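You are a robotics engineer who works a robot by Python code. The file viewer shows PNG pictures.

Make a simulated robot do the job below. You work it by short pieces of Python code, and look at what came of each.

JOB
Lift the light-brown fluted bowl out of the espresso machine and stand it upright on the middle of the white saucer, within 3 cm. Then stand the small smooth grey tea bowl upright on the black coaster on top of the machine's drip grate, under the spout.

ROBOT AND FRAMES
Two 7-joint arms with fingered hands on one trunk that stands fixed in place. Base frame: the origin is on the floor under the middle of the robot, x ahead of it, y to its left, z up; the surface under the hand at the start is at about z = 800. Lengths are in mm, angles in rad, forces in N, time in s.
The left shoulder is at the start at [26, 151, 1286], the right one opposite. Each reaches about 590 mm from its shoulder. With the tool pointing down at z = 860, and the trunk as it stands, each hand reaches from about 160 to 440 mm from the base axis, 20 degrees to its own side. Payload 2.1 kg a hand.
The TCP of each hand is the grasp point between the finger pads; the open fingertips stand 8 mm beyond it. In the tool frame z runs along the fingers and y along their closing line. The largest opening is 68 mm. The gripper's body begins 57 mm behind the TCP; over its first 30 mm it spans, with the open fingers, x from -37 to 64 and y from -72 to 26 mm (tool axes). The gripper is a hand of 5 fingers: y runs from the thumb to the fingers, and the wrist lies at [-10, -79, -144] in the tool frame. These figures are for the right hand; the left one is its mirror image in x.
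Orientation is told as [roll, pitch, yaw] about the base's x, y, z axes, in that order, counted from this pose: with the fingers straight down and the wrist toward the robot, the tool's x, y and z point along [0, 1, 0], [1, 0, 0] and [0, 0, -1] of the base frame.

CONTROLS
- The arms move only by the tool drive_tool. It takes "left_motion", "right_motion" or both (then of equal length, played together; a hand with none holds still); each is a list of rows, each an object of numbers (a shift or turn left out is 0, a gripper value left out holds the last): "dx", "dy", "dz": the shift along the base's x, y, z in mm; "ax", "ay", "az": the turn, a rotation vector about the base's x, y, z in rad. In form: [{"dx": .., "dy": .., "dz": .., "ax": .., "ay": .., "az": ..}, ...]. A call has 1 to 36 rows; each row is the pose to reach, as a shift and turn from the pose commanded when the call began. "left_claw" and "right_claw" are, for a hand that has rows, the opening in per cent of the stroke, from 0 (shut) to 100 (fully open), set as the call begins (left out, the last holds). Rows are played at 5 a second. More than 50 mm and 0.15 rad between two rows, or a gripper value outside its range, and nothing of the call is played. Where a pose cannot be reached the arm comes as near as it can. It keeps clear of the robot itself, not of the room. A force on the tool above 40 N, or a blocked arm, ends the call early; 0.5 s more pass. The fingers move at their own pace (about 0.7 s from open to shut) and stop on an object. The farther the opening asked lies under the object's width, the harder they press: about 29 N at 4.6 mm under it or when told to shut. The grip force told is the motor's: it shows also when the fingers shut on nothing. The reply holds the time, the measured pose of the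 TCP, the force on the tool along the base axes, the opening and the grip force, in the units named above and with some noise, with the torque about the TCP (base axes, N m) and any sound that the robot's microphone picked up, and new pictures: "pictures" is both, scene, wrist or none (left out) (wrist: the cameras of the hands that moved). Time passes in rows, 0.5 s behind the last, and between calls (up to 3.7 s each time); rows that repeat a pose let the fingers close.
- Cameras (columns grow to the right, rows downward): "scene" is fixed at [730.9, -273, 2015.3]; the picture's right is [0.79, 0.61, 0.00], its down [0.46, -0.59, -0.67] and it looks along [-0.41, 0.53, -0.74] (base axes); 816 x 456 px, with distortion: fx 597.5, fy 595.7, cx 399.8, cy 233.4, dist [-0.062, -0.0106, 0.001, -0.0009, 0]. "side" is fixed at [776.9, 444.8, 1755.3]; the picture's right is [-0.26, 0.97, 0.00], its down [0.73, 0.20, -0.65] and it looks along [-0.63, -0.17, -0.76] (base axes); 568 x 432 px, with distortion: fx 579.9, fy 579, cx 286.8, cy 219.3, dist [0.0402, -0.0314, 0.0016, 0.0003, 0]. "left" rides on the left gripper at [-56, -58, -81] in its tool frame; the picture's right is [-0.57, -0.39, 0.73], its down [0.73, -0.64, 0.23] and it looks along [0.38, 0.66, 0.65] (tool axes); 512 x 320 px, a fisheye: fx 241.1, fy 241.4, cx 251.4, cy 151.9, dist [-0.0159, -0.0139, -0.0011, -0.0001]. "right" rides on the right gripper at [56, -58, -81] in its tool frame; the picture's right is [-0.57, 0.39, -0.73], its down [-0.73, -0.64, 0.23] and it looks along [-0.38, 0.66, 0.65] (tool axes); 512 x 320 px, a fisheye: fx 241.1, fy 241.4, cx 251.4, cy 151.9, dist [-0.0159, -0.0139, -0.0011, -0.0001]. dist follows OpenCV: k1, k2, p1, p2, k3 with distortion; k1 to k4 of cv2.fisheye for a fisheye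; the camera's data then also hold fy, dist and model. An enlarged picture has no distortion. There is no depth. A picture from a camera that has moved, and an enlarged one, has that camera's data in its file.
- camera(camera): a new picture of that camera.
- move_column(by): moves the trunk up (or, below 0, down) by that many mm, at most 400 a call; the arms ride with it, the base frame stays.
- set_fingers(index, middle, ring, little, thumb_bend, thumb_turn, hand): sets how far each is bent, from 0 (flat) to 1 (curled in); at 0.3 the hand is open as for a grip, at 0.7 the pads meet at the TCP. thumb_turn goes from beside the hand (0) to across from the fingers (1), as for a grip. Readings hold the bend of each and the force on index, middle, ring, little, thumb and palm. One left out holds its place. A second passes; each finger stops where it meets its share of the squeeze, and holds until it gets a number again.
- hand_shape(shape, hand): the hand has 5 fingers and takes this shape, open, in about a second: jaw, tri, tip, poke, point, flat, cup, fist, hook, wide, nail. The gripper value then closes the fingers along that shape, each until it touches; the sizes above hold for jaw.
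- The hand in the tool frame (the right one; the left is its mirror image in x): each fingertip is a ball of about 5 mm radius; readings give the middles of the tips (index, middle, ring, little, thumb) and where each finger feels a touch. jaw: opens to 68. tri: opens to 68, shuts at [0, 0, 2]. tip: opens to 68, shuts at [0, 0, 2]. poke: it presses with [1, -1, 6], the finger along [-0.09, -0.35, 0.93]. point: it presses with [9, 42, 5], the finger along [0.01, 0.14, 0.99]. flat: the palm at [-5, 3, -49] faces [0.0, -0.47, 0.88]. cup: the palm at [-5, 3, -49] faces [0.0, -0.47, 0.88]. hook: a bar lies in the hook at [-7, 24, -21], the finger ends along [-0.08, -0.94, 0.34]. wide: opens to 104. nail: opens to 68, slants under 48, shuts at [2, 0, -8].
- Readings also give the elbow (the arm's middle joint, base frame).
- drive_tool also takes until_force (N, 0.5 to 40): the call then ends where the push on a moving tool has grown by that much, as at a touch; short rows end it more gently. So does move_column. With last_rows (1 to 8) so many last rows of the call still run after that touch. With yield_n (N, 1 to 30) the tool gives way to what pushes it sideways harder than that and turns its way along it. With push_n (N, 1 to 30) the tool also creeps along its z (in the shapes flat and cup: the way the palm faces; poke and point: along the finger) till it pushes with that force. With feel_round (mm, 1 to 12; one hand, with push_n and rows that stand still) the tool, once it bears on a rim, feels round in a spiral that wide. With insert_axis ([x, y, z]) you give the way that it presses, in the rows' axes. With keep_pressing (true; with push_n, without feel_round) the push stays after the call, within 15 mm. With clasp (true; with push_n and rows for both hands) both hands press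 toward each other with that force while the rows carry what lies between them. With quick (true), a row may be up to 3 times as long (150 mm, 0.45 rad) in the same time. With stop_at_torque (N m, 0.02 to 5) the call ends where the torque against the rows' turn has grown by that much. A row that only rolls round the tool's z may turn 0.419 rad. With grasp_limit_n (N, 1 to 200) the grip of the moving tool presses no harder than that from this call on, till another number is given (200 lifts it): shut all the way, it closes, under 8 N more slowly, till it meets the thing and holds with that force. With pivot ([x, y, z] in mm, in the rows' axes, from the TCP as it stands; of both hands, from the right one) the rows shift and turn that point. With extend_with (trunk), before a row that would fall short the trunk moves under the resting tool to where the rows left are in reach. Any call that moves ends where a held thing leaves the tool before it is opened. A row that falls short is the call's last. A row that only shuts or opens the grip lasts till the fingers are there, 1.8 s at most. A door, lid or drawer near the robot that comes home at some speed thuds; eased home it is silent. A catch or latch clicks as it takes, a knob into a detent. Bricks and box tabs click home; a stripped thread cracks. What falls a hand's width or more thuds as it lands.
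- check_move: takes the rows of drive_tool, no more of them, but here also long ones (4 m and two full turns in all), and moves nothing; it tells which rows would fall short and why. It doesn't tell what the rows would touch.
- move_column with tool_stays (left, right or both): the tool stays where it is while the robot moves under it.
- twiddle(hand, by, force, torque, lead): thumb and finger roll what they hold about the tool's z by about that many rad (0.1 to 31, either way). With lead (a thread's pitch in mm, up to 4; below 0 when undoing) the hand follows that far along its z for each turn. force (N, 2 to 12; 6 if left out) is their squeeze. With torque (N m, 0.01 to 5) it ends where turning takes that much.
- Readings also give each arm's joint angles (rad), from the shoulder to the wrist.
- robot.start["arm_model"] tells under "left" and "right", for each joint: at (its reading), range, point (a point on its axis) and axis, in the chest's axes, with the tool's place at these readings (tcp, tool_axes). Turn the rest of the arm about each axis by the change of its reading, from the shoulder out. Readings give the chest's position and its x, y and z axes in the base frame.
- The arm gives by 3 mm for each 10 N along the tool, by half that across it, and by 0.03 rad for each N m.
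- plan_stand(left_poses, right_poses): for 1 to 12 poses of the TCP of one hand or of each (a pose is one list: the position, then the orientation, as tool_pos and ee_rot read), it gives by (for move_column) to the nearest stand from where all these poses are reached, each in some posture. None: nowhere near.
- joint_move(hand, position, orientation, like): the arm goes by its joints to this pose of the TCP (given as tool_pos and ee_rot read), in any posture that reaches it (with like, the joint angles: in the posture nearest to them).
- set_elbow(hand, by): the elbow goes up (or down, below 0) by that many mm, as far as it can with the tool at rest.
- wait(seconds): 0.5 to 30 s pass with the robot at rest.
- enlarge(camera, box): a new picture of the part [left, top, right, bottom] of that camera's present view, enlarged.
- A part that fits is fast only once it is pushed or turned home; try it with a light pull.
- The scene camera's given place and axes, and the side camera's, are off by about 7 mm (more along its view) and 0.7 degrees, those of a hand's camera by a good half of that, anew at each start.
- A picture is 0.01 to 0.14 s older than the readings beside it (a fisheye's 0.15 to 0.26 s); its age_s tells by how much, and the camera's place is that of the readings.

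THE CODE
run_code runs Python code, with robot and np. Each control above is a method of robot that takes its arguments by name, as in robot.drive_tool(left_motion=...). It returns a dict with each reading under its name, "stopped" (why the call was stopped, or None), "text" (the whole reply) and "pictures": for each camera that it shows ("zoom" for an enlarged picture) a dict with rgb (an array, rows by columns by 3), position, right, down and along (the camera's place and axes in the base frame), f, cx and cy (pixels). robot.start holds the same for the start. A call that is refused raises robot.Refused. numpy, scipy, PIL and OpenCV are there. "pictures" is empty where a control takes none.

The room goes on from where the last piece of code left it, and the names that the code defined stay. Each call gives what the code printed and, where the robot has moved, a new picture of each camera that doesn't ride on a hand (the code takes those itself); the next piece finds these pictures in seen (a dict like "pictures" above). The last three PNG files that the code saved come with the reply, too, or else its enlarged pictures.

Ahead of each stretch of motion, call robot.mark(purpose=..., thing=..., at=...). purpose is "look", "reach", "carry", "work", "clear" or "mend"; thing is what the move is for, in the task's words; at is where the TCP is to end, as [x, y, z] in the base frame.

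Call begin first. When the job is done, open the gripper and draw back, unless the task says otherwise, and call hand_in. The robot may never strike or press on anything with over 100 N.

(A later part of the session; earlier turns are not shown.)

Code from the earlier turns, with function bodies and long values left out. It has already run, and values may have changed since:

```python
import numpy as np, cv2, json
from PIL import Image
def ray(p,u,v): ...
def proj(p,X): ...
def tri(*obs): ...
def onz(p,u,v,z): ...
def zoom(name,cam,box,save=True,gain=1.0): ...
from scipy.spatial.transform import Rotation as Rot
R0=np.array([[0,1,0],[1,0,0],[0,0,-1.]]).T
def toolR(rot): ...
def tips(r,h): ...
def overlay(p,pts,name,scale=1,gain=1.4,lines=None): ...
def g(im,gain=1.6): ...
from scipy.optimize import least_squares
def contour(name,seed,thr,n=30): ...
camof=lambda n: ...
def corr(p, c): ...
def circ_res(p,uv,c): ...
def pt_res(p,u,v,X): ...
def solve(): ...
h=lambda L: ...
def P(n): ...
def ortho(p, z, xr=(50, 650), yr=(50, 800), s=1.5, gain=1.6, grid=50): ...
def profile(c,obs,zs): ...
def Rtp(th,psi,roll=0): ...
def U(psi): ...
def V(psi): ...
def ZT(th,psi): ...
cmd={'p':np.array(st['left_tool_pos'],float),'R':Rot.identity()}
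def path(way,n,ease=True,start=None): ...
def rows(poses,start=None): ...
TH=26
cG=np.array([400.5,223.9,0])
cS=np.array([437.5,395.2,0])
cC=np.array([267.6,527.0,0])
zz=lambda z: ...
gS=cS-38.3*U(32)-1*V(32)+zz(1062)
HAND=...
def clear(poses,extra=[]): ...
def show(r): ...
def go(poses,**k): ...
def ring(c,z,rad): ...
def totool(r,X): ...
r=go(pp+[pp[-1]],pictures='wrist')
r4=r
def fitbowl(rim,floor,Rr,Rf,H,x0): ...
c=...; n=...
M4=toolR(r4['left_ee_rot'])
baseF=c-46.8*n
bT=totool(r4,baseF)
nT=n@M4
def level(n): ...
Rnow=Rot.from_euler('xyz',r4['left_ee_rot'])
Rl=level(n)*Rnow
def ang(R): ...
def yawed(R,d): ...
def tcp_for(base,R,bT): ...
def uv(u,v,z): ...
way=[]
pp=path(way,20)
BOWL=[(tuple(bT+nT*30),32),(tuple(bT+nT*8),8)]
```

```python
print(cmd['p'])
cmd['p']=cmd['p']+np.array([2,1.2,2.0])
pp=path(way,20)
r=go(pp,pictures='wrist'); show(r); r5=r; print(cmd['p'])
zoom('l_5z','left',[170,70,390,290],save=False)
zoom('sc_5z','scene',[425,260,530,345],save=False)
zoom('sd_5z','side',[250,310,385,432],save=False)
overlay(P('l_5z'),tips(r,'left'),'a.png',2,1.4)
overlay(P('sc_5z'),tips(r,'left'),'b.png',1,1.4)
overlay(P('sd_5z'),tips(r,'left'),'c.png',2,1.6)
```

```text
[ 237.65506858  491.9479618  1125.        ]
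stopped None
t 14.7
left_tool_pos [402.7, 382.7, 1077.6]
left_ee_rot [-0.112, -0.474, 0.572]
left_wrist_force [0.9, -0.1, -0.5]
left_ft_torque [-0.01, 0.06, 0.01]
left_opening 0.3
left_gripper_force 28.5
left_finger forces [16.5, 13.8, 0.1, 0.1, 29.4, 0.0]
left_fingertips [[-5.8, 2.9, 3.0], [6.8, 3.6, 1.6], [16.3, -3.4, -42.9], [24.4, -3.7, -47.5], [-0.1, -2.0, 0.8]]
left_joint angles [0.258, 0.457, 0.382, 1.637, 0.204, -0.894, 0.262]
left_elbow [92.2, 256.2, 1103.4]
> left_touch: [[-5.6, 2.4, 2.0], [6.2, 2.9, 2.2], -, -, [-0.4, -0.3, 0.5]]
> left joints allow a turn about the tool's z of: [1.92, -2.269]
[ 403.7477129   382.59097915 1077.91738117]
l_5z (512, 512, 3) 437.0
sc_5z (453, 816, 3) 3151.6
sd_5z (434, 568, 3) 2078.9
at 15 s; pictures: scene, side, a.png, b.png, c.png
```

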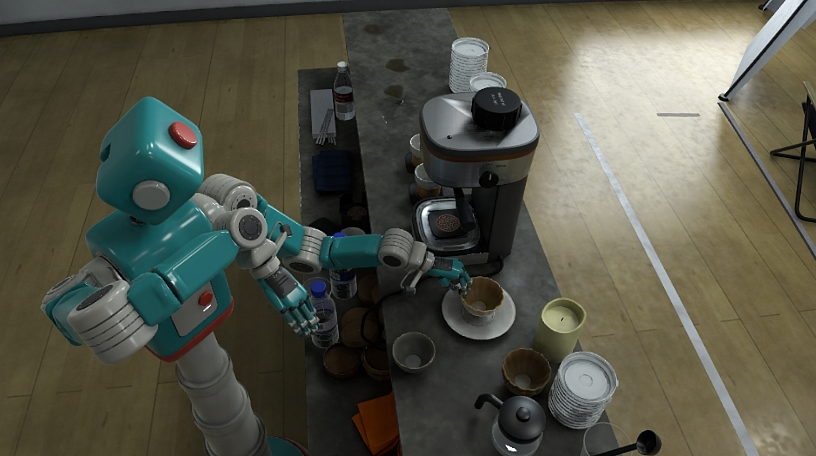

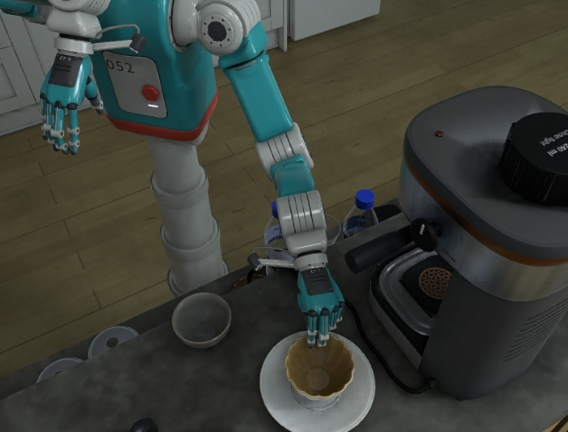

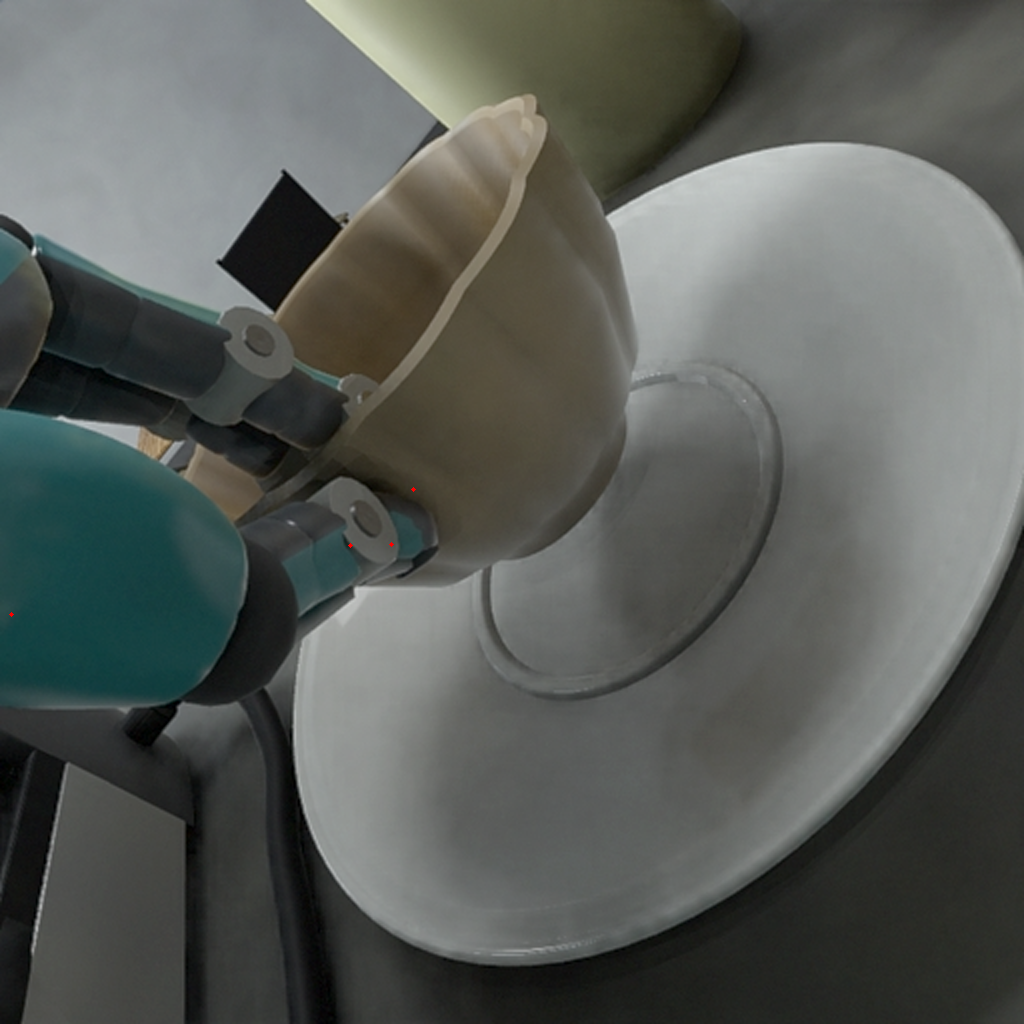

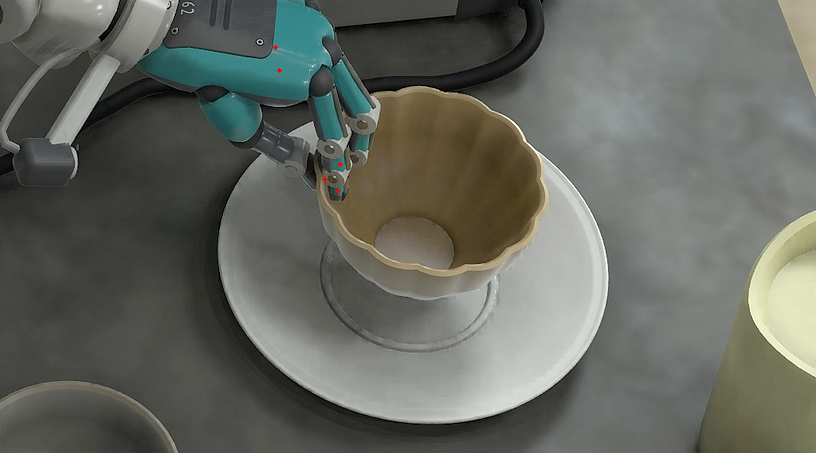

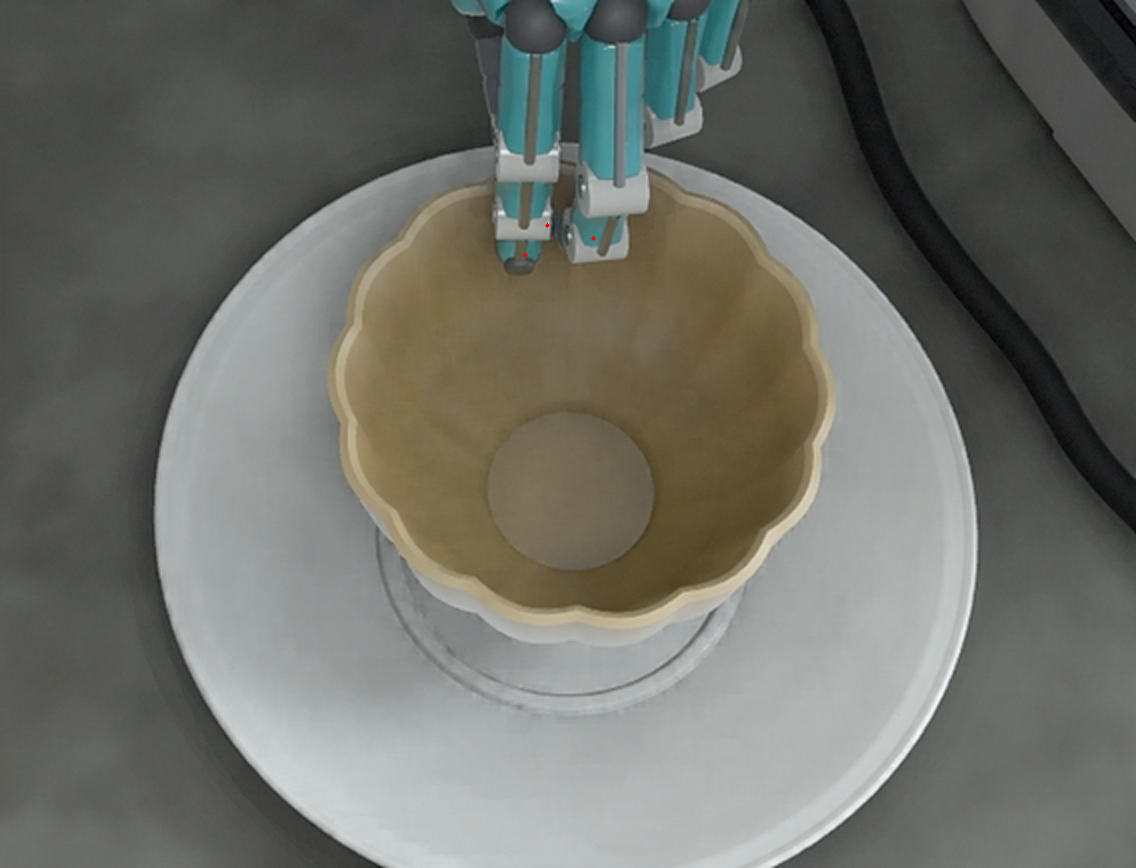

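```python
c,n=fitbowl({'sc_5z':[(375,95),(420,89),(470,100),(515,125),(540,160),(545,205),(525,242),(480,267),(430,270),(380,255),(340,225),(322,190)],
 'sd_5z':h([(335,375),(357,285),(430,207),(710,203),(795,285),(828,390),(805,495),(730,585),(620,621),(530,615),(430,565),(365,490)])},
 {'sc_5z':[(375,240),(390,221),(415,216),(440,226),(454,252)],'sd_5z':h([(487,490),(512,432),(570,411),(630,434),(655,490),(630,548),(572,570),(512,547)])},42.4,15.4,44.1,[437,395,1090])
base=c-46.8*n; print(base,base-cS)
```

```text
rim centre [ 438.2  396.5 1091.2] axis [0.028 0.02  0.999] tilt 2.0 rms 0.27
[ 436.89119619  395.53836529 1044.40669437] [-6.08803808e-01  3.38365291e-01  1.04440669e+03]
at 15 s; pictures: none, as the robot has not moved
```

```python
Rnow=Rot.from_euler('xyz',r5['left_ee_rot']); bT=totool(r5,base)
L=level(n); dz=[3.5,7.5,10.8,13,14.5,15.7,16.8,17.9,19,20,21,22]
pp=[]
for i,d in enumerate(dz):
    k=min(1,(i+1)/4); Lk=Rot.from_rotvec(L.as_rotvec()*k)
    off=np.array(r5['left_tool_pos'])-base
    pp.append((cmd['p']+(Lk.apply(off)-off)-zz(d),Lk*cmd['R']))
r=go(pp,until_force=2.0,pictures='wrist'); show(r); r6=r
zoom('l_6z','left',[170,70,390,290],save=False)
overlay(P('l_6z'),tips(r,'left'),'a.png',2,1.4)
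```

```text
stopped stopped in row 9 (left hand): the force on the tool changed by as much as was asked; the commanded pose now lies on the row's line, as far along as the tool got
t 17.0
left_tool_pos [402.9, 381.8, 1060.2]
left_ee_rot [-0.109, -0.51, 0.57]
left_wrist_force [0.2, 0.1, -0.8]
left_ft_torque [-0.05, 0.04, 0.0]
left_opening 0.3
left_gripper_force 29.2
left_finger forces [16.8, 13.7, 0.0, 0.1, 29.4, 0.0]
left_fingertips [[-5.8, 2.9, 3.0], [6.8, 3.6, 1.6], [16.3, -3.4, -42.9], [24.4, -3.7, -47.5], [-0.1, -2.0, 0.8]]
left_joint angles [0.222, 0.422, 0.384, 1.595, 0.175, -0.773, 0.258]
left_elbow [85.4, 249.2, 1097.7]
> left_touch: [[-6.0, 3.0, 2.7], [6.3, 2.3, 2.3], -, -, [0.5, -1.1, 1.1]]
> left joints allow a turn about the tool's z of: [0.698, -2.443]
> stopped in row 9 (left hand): the force on the tool changed by as much as was asked; the commanded pose now lies on the row's line, as far along as the tool got
l_6z (512, 512, 3) 437.0
at 17 s; pictures: scene, side, a.png
```

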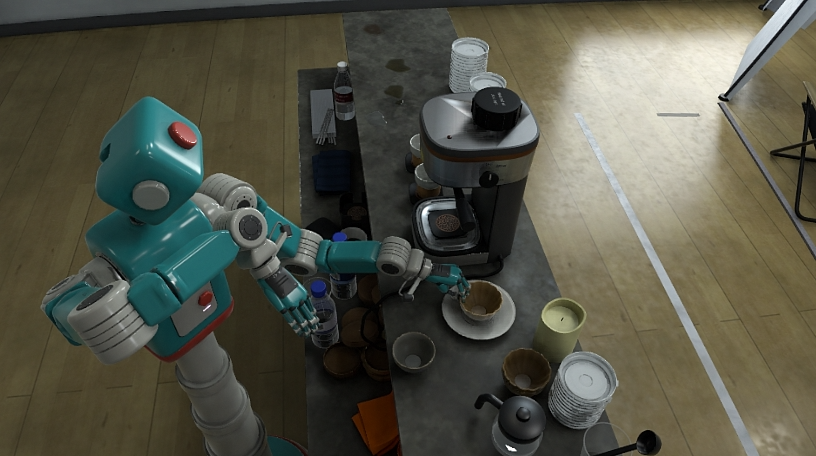

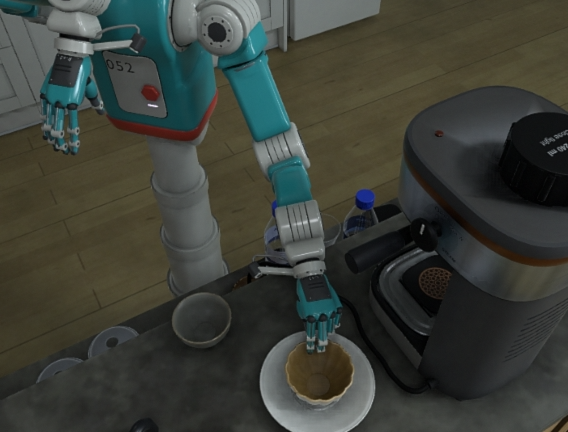

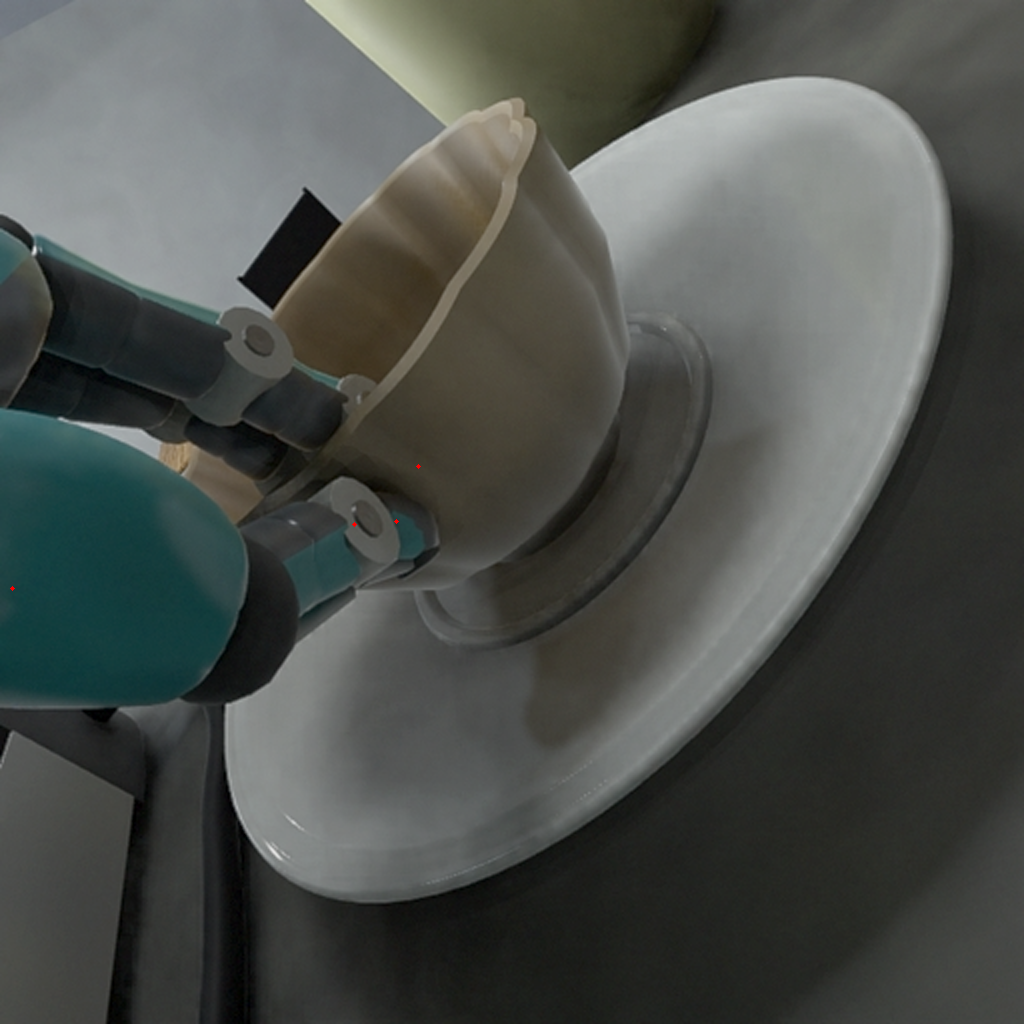

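```python
up=cmd['p']-12*U(33)+zz(30)
robot.mark(purpose='clear',thing='light-brown fluted bowl',at=up.round(1).tolist())
r=go([(cmd['p'],cmd['R'])]*2,left_claw=42); show(r)
zoom('sc_7z','scene',[425,260,530,345],save=False)
overlay(P('sc_7z'),tips(r,'left'),'b.png',1,1.4,[ring(cS,1075,42.4)])
```

```text
stopped None
t 18.4
left_tool_pos [403.0, 381.8, 1059.9]
left_ee_rot [-0.109, -0.51, 0.57]
left_wrist_force [0.3, -0.8, 0.6]
left_ft_torque [0.0, 0.02, -0.01]
left_opening 29.5
left_gripper_force 0.0
left_finger forces [0.1, 0.0, 0.0, 0.0, 0.0, 0.0]
left_fingertips [[-5.9, 18.6, 3.0], [6.4, 19.2, 2.7], [15.5, -5.3, -37.0], [24.2, -6.2, -41.6], [-0.4, -20.6, 2.8]]
left_joint angles [0.222, 0.422, 0.384, 1.593, 0.175, -0.771, 0.258]
left_elbow [85.4, 249.2, 1097.7]
> left joints allow a turn about the tool's z of: [0.698, -2.443]
sc_7z (453, 816, 3) 3151.6
at 18 s; pictures: scene, side, b.png
```

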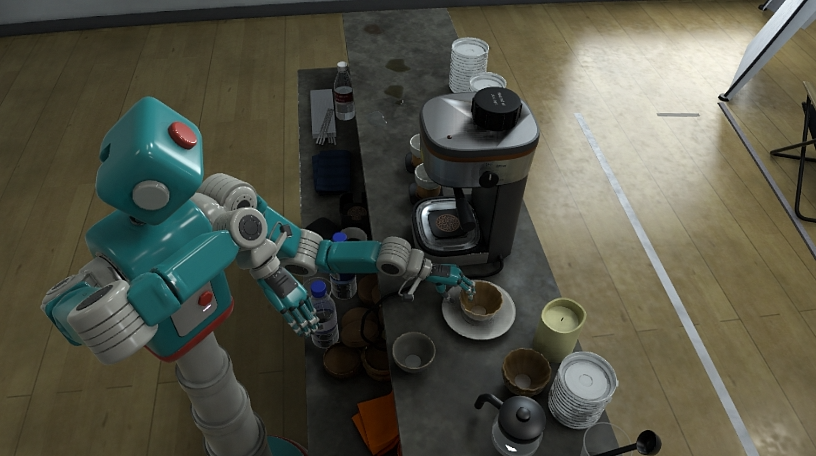

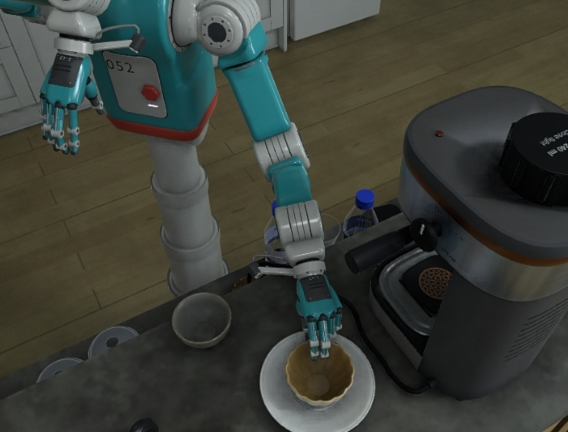

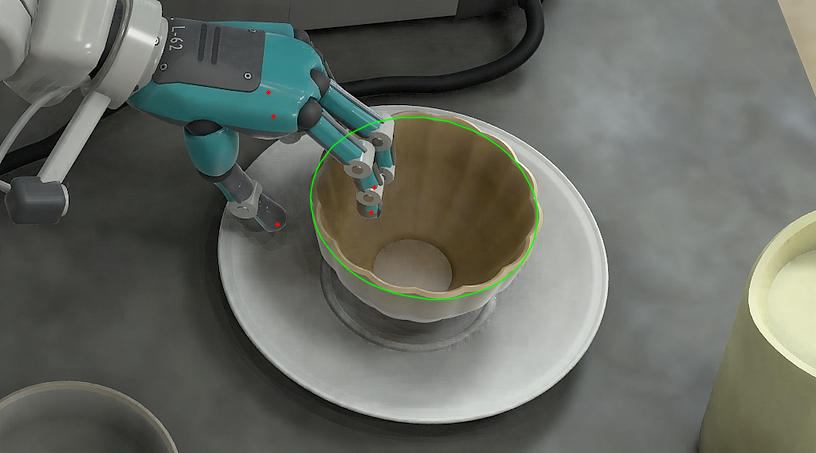

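```python
HAND[0]=((-6,19,3),6);HAND[1]=((6,19,3),6);HAND[4]=((0,-20,3),6);HAND.append(((-2,-27,-11),7))
def rimclear(poses,c,z,rad,depth):
    best=(1e9,)
    for i,(p,R) in enumerate(poses):
        M=R.as_matrix()@R0
        for q,rr in HAND:
            X=p+M@np.array(q,float); r_=np.hypot(*(X-c)[:2])
            a=np.array([rad,z]);b=np.array([rad-0.33*depth,z-depth]);w=np.array([r_,X[2]])
            t=np.clip((w-a)@(b-a)/((b-a)@(b-a)),0,1); d=np.linalg.norm(w-a-t*(b-a))-rr-2
            if d<best[0]: best=(round(d,1),i,q)
    return best
PS=22; TH2=26
gG=cG-36.2*U(PS)-0.5*V(PS)+zz(1051.5)
a0=ang(cmd['R'])
way=[(cmd['p']-9*U(33)+zz(27),a0),(np.array([372,335,1108.]),(28,29,-0.06)),(np.array([352,245,1102.]),(TH2,23.5,-0.01)),(gG-11*U(PS)+zz(26),(TH2,PS)),(gG,(TH2,PS))]
pp=path(way,20)
fine=path(way,100)
print(rimclear(fine,cS,1075,42.4,25),rimclear(fine,cG,1065,38.8,25),clear(fine))
print(robot.check_move(left_motion=rows(pp))['text'])
robot.mark(purpose='reach',thing='small smooth grey tea bowl',at=gG.round(1).tolist())
r=go(pp,pictures='wrist'); show(r); r8=r; print(gG)
zoom('l_8z','left',[170,70,390,290],save=False)
zoom('sc_8z','scene',[360,305,450,385],save=False)
zoom('sd_8z','side',[150,255,250,355],save=False)
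L=[ring(cG,1065,38.8)]
overlay(P('l_8z'),tips(r,'left'),'a.png',2,1.6,L)
overlay(P('sc_8z'),tips(r,'left'),'b.png',1,1.6,L)
overlay(P('sd_8z'),tips(r,'left'),'c.png',1,1.6,L)
```

```text
(np.float64(4.2), 0, (18, 17, -24)) (np.float64(6.3), 87, (-6, 19, 3)) {'head': (np.float64(73.6), (10, -79, -144)), 'tray': (np.float64(53.1), (10, -45, -100)), 'column': (np.float64(94.1), (31, 13, -55)), 'handle': (np.float64(51.7), (10, -5, -70)), 'porta': (np.float64(115.1), (10, -79, -144)), 'spout': (np.float64(143.3), (10, -79, -144))}
every row is in reach
left fingertips at the last pose, as now bent (base frame): [[386.0, 211.0, 1057.0], [381.0, 222.0, 1057.0], [341.0, 217.0, 1083.0], [336.0, 223.0, 1086.0], [351.0, 203.0, 1041.0]]
stopped None
t 22.9
left_tool_pos [366.6, 208.8, 1051.6]
left_ee_rot [0.003, -0.453, 0.383]
left_wrist_force [-0.5, -1.2, -0.6]
left_ft_torque [0.0, -0.01, -0.01]
left_opening 29.5
left_gripper_force 0.0
left_finger forces [0.0, 0.0, 0.0, 0.1, 0.1, 0.1]
left_fingertips [[-5.9, 18.6, 3.0], [6.4, 19.2, 2.7], [15.8, -5.4, -36.3], [24.2, -6.2, -41.6], [-0.4, -20.6, 2.8]]
left_joint angles [0.014, 0.241, -0.082, 2.114, -0.328, -1.124, 0.586]
left_elbow [46.4, 199.2, 1074.7]
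> left joints allow a turn about the tool's z of: [4.887, -0.524]
[ 367.12324776  209.87564939 1051.5       ]
l_8z (512, 512, 3) 437.0
sc_8z (453, 816, 3) 3345.6
sd_8z (434, 568, 3) 2518.9
at 23 s; pictures: scene, side, a.png, b.png, c.png
```

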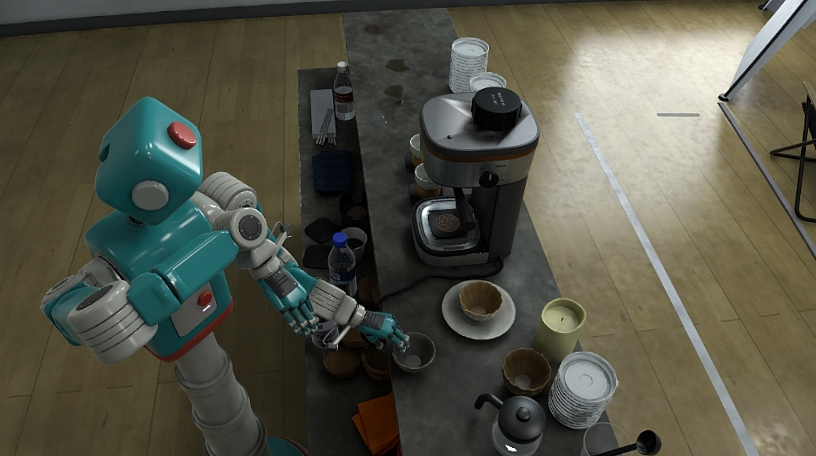

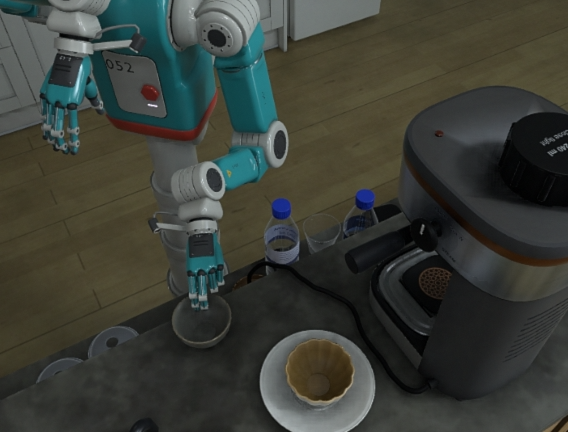

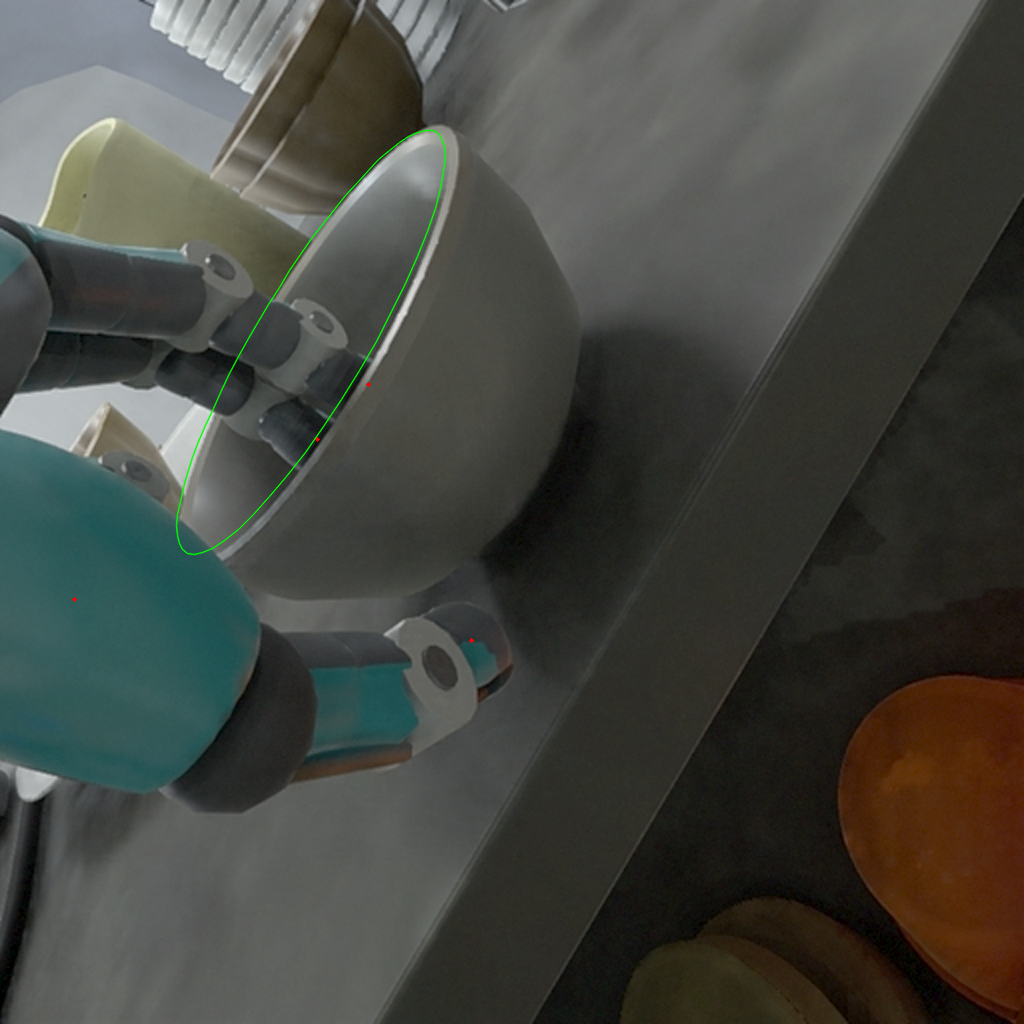

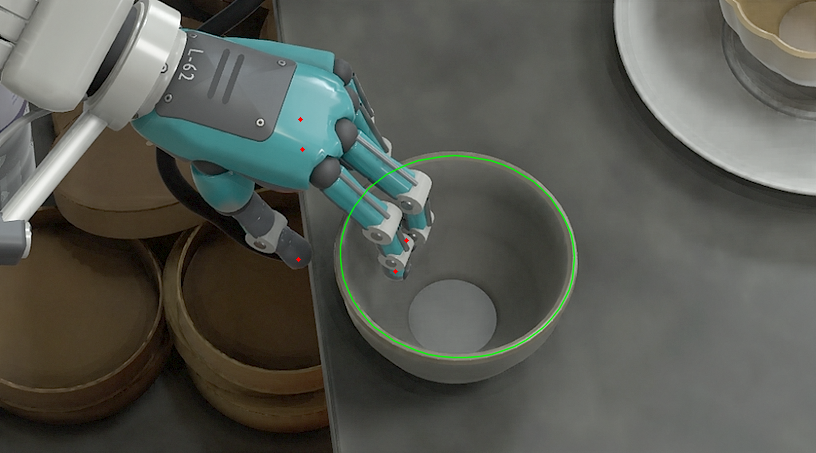

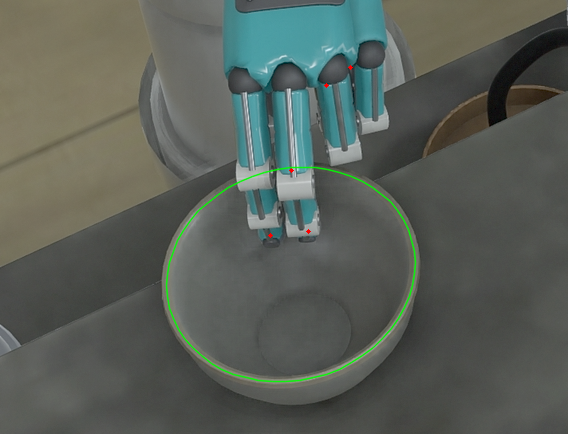

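```python
r=go([(cmd['p'],cmd['R'])]*6,left_claw=0,pictures='wrist'); show(r); r9=r
zoom('l_9z','left',[170,70,390,290],save=False)
zoom('sc_9z','scene',[375,320,450,385],save=False)
zoom('sd_9z','side',[160,275,250,355],save=False)
overlay(P('l_9z'),tips(r,'left'),'a.png',2,1.6,L)
overlay(P('sc_9z'),tips(r,'left'),'b.png',1,1.6,L)
overlay(P('sd_9z'),tips(r,'left'),'c.png',1,1.6,L)
```

```text
stopped None
t 25.5
left_tool_pos [366.5, 208.6, 1051.8]
left_ee_rot [0.002, -0.451, 0.386]
left_wrist_force [0.5, -0.4, 0.4]
left_ft_torque [0.02, -0.05, -0.02]
left_opening 0.1
left_gripper_force 29.2
left_finger forces [15.2, 12.9, 0.0, 0.0, 27.0, 0.1]
left_fingertips [[-5.4, 2.0, 3.3], [6.0, 2.0, 1.0], [16.6, -5.1, -42.9], [24.3, -5.7, -46.0], [-0.9, -5.8, 0.7]]
left_joint angles [0.014, 0.241, -0.082, 2.114, -0.328, -1.126, 0.586]
left_elbow [46.4, 199.2, 1074.7]
> left_touch: [[-6.1, 0.3, 1.4], [6.2, 0.1, 2.4], -, -, [-0.6, -2.8, 1.4]]
> left joints allow a turn about the tool's z of: [4.887, -0.524]
l_9z (512, 512, 3) 437.0
sc_9z (453, 816, 3) 4114.3
sd_9z (434, 568, 3) 3149.9
at 26 s; pictures: scene, side, a.png, b.png, c.png
```

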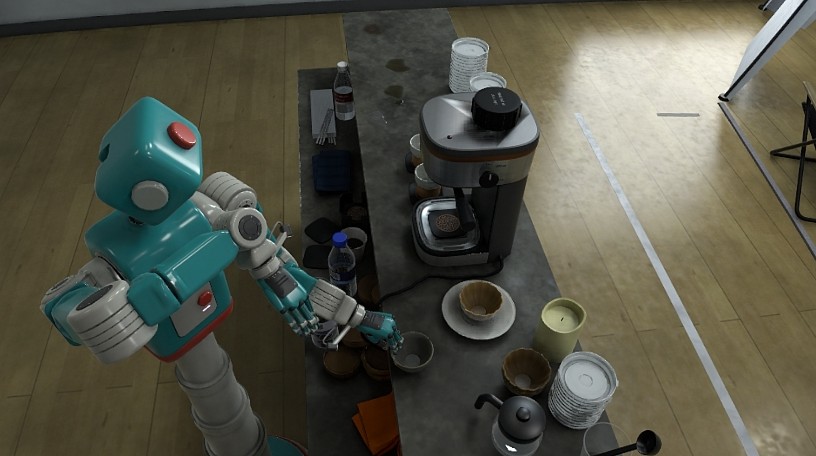

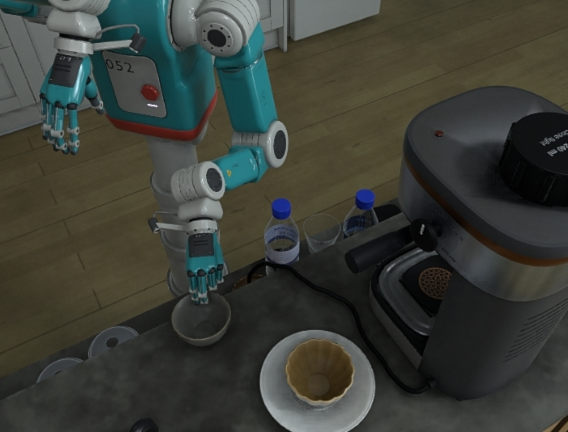

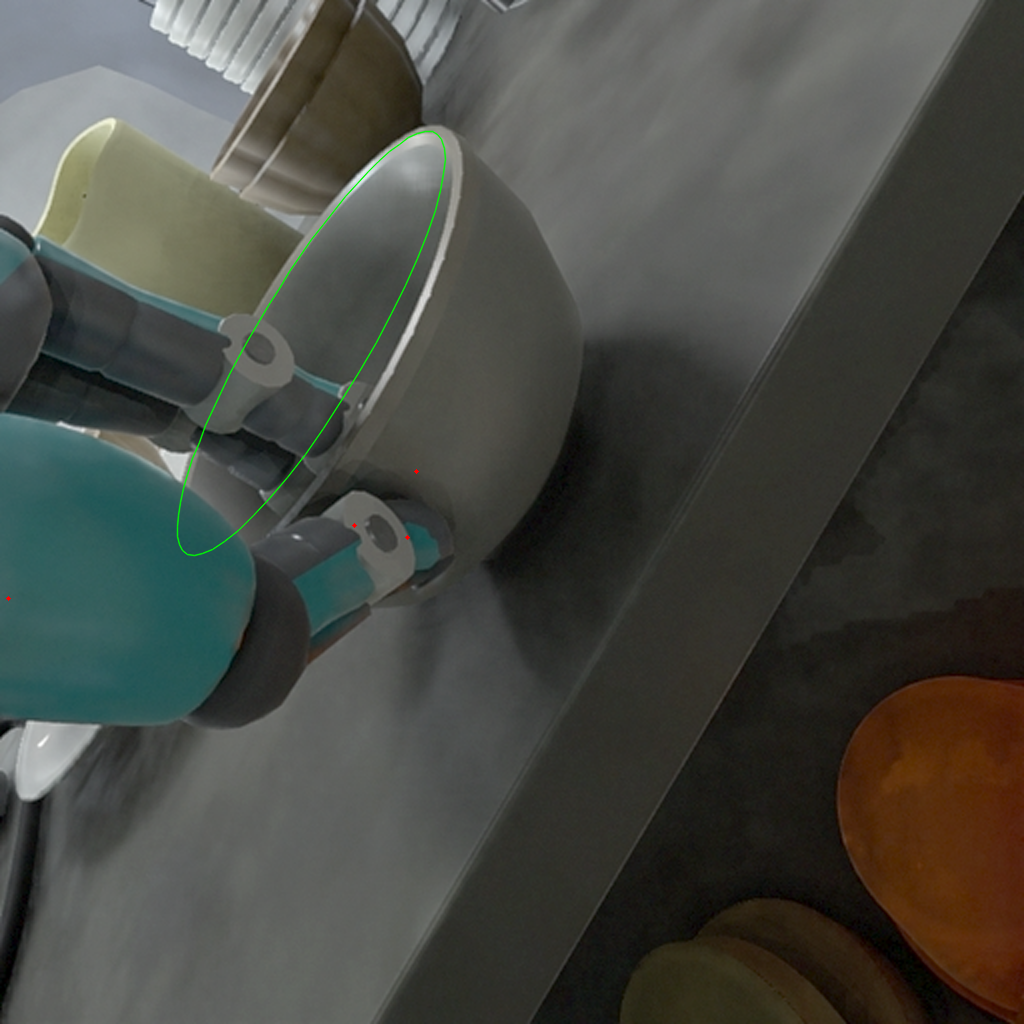

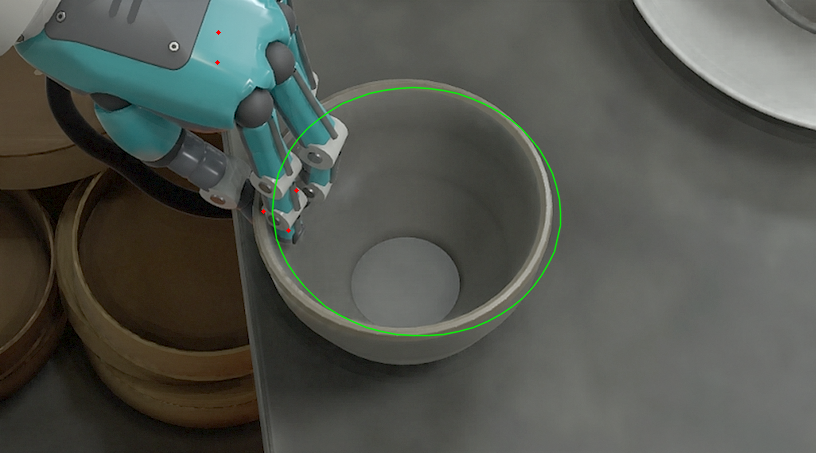

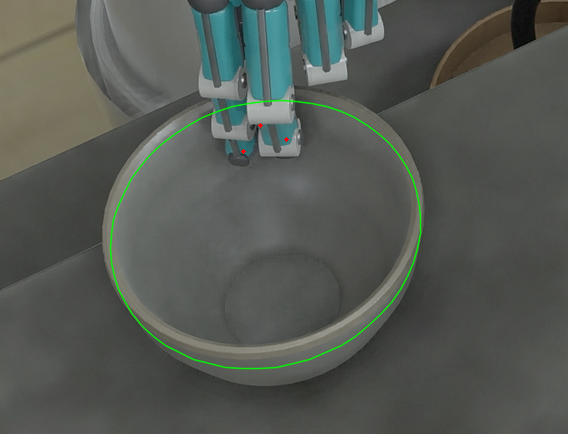

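```python
c,n=fitbowl({'sc_9z':[(310,112),(400,83),(470,97),(530,150),(549,210),(530,270),(470,320),(400,332),(330,316),(277,272),(259,220)],
 'sd_9z':[(108,235),(130,165),(185,112),(340,104),(395,145),(417,205),(395,275),(340,325),(255,350),(175,338),(125,295)]},
 {'sc_9z':[(351,285),(370,249),(405,237),(440,249),(460,285)],'sd_9z':[(224,305),(243,268),(285,252),(325,266),(341,300)]},38.8,15.1,39.4,[398,222,1066])
baseG=c-43*n; bT=totool(r9,baseG); nT=n@toolR(r9['left_ee_rot']); print(baseG,bT,nT)
zoom('sc_c','scene',[415,195,485,255],save=False); zoom('sd_c','side',[395,245,475,325],save=False)
Image.fromarray(np.hstack([ortho(P(k),1077.3,(210,330),(470,590),4,2.0,10) for k in ('sc_c','sd_c')])).save('a.png')
Rnow=Rot.from_euler('xyz',r9['left_ee_rot']); Rl=level(n)*Rnow
way=[]
for b,R in [(baseG+np.array([-3,6,30.]),Rnow),(np.array([335,325,1092.]),yawed(Rl,9)),(uv(-72,-75,1099),yawed(Rl,19)),(uv(-50,-10,1098),yawed(Rl,23))]:
    way.append((tcp_for(b,R,bT),ang(R)))
cmd['p']=np.array(r9['left_tool_pos'],float)
pp=path(way,22); fine=path(way,100)
BOWL=[(tuple((bT+nT*30).round()),32),(tuple((bT+nT*8).round()),8)]
print(way); print(clear(fine,BOWL)); print(robot.check_move(left_motion=rows(pp))['text'])
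```

```text
rim centre [ 397.5  221.9 1065.7] axis [-0.034 -0.025  0.999] tilt 2.4 rms 0.34
[ 399.00571732  222.96025519 1022.73206984] [ 0.98243362 19.29911029 41.64567585] [-0.00869492  0.39871087 -0.91703546]
sc_c (453, 816, 3) 4489.9
sd_c (434, 568, 3) 3146.7
[(array([ 363.5,  214.6, 1081.8]), (np.float64(25.84039656040013), np.float64(22.116170892049777), np.float64(0.0020000000000000018))), (array([ 306.02097929,  306.62923967, 1122.50433862]), (np.float64(23.49761368704344), np.float64(31.39079225189535), np.float64(-0.009481271147177117))), (array([ 244.37260513,  399.93148183, 1129.50433862]), (np.float64(23.49761368704344), np.float64(41.39079225189535), np.float64(-0.009481271147177117))), (array([ 215.64179797,  459.73786327, 1128.50433862]), (np.float64(23.49761368704344), np.float64(45.390792251895355), np.float64(-0.009481271147177173)))]
{'head': (np.float64(52.0), (10, -5, -70)), 'tray': (np.float64(19.0), (np.float64(1.0), np.float64(31.0), np.float64(14.0))), 'column': (np.float64(83.3), (np.float64(1.0), np.float64(31.0), np.float64(14.0))), 'handle': (np.float64(58.9), (6, 38, -25)), 'porta': (np.float64(33.5), (6, 38, -25)), 'spout': (np.float64(46.1), (np.float64(1.0), np.float64(31.0), np.float64(14.0)))}
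every row is in reach
left fingertips at the last pose, as now bent (base frame): [[222.0, 459.0, 1126.0], [213.0, 467.0, 1127.0], [188.0, 458.0, 1165.0], [182.0, 462.0, 1168.0], [213.0, 457.0, 1125.0]]
at 26 s; pictures: scene, side, a.png
```

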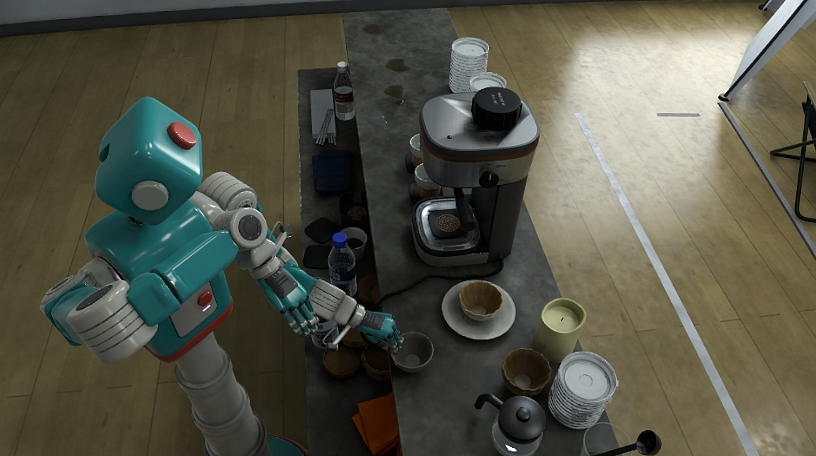

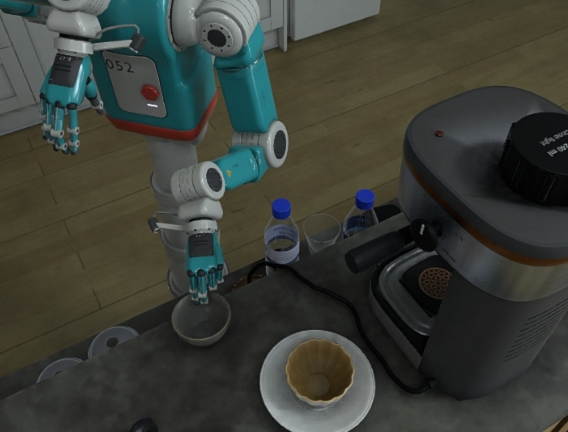

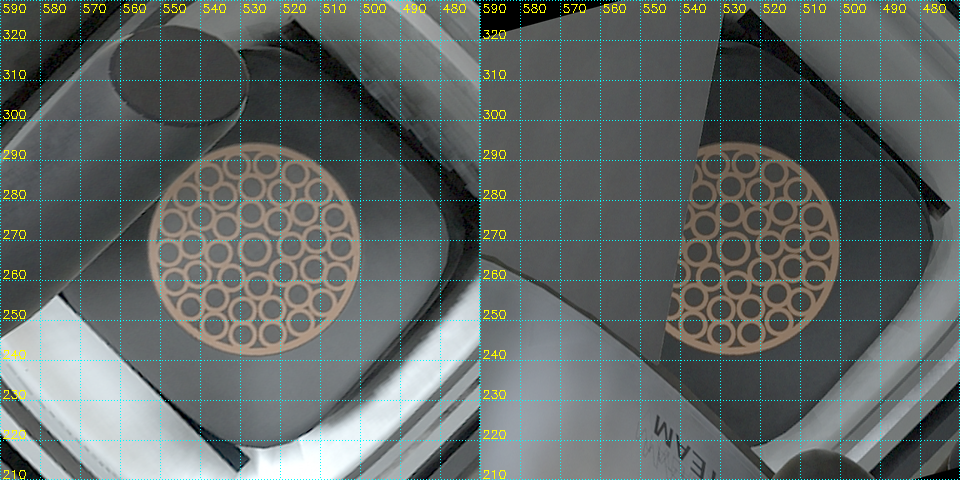

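```python
tgt=np.array([265.3,526.4,1077.3])
robot.mark(purpose='carry',thing='small smooth grey tea bowl to the black coaster',at=tcp_for(tgt,yawed(Rl,23),bT).round(1).tolist())
r=go(pp,pictures='wrist'); show(r); r10=r; print(cmd['p'])
zoom('l_10z','left',[170,70,390,290],save=False)
zoom('sc_10z','scene',[390,170,480,250],save=False)
zoom('sd_10z','side',[360,195,460,305],save=False)
overlay(P('l_10z'),tips(r,'left'),'a.png',2,1.7)
overlay(P('sc_10z'),tips(r,'left'),'b.png',2,1.7)
overlay(P('sd_10z'),tips(r,'left'),'c.png',2,1.9)
```

```text
stopped None
t 30.4
left_tool_pos [215.6, 461.6, 1129.2]
left_ee_rot [-0.012, -0.407, 0.79]
left_wrist_force [0.3, -0.5, -0.6]
left_ft_torque [0.02, 0.02, -0.02]
left_opening 0.1
left_gripper_force 29.2
left_finger forces [0.1, 0.0, 0.1, 0.1, 0.0, 0.0]
left_fingertips [[-1.3, -14.1, -5.9], [7.2, -8.0, -2.8], [17.3, -2.6, -43.3], [23.7, -4.1, -45.5], [8.6, 18.3, -12.1]]
left_joint angles [-0.309, 0.515, 1.068, 2.142, 0.506, -1.248, 0.22]
left_elbow [-21.2, 277.6, 1115.0]
> left joints allow a turn about the tool's z of: [3.665, -4.014]
[ 215.64179797  459.73786327 1128.50433862]
l_10z (512, 512, 3) 437.0
sc_10z (453, 816, 3) 3363.8
sd_10z (434, 568, 3) 2288.0
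at 31 s; pictures: scene, side, a.png, b.png, c.png
```

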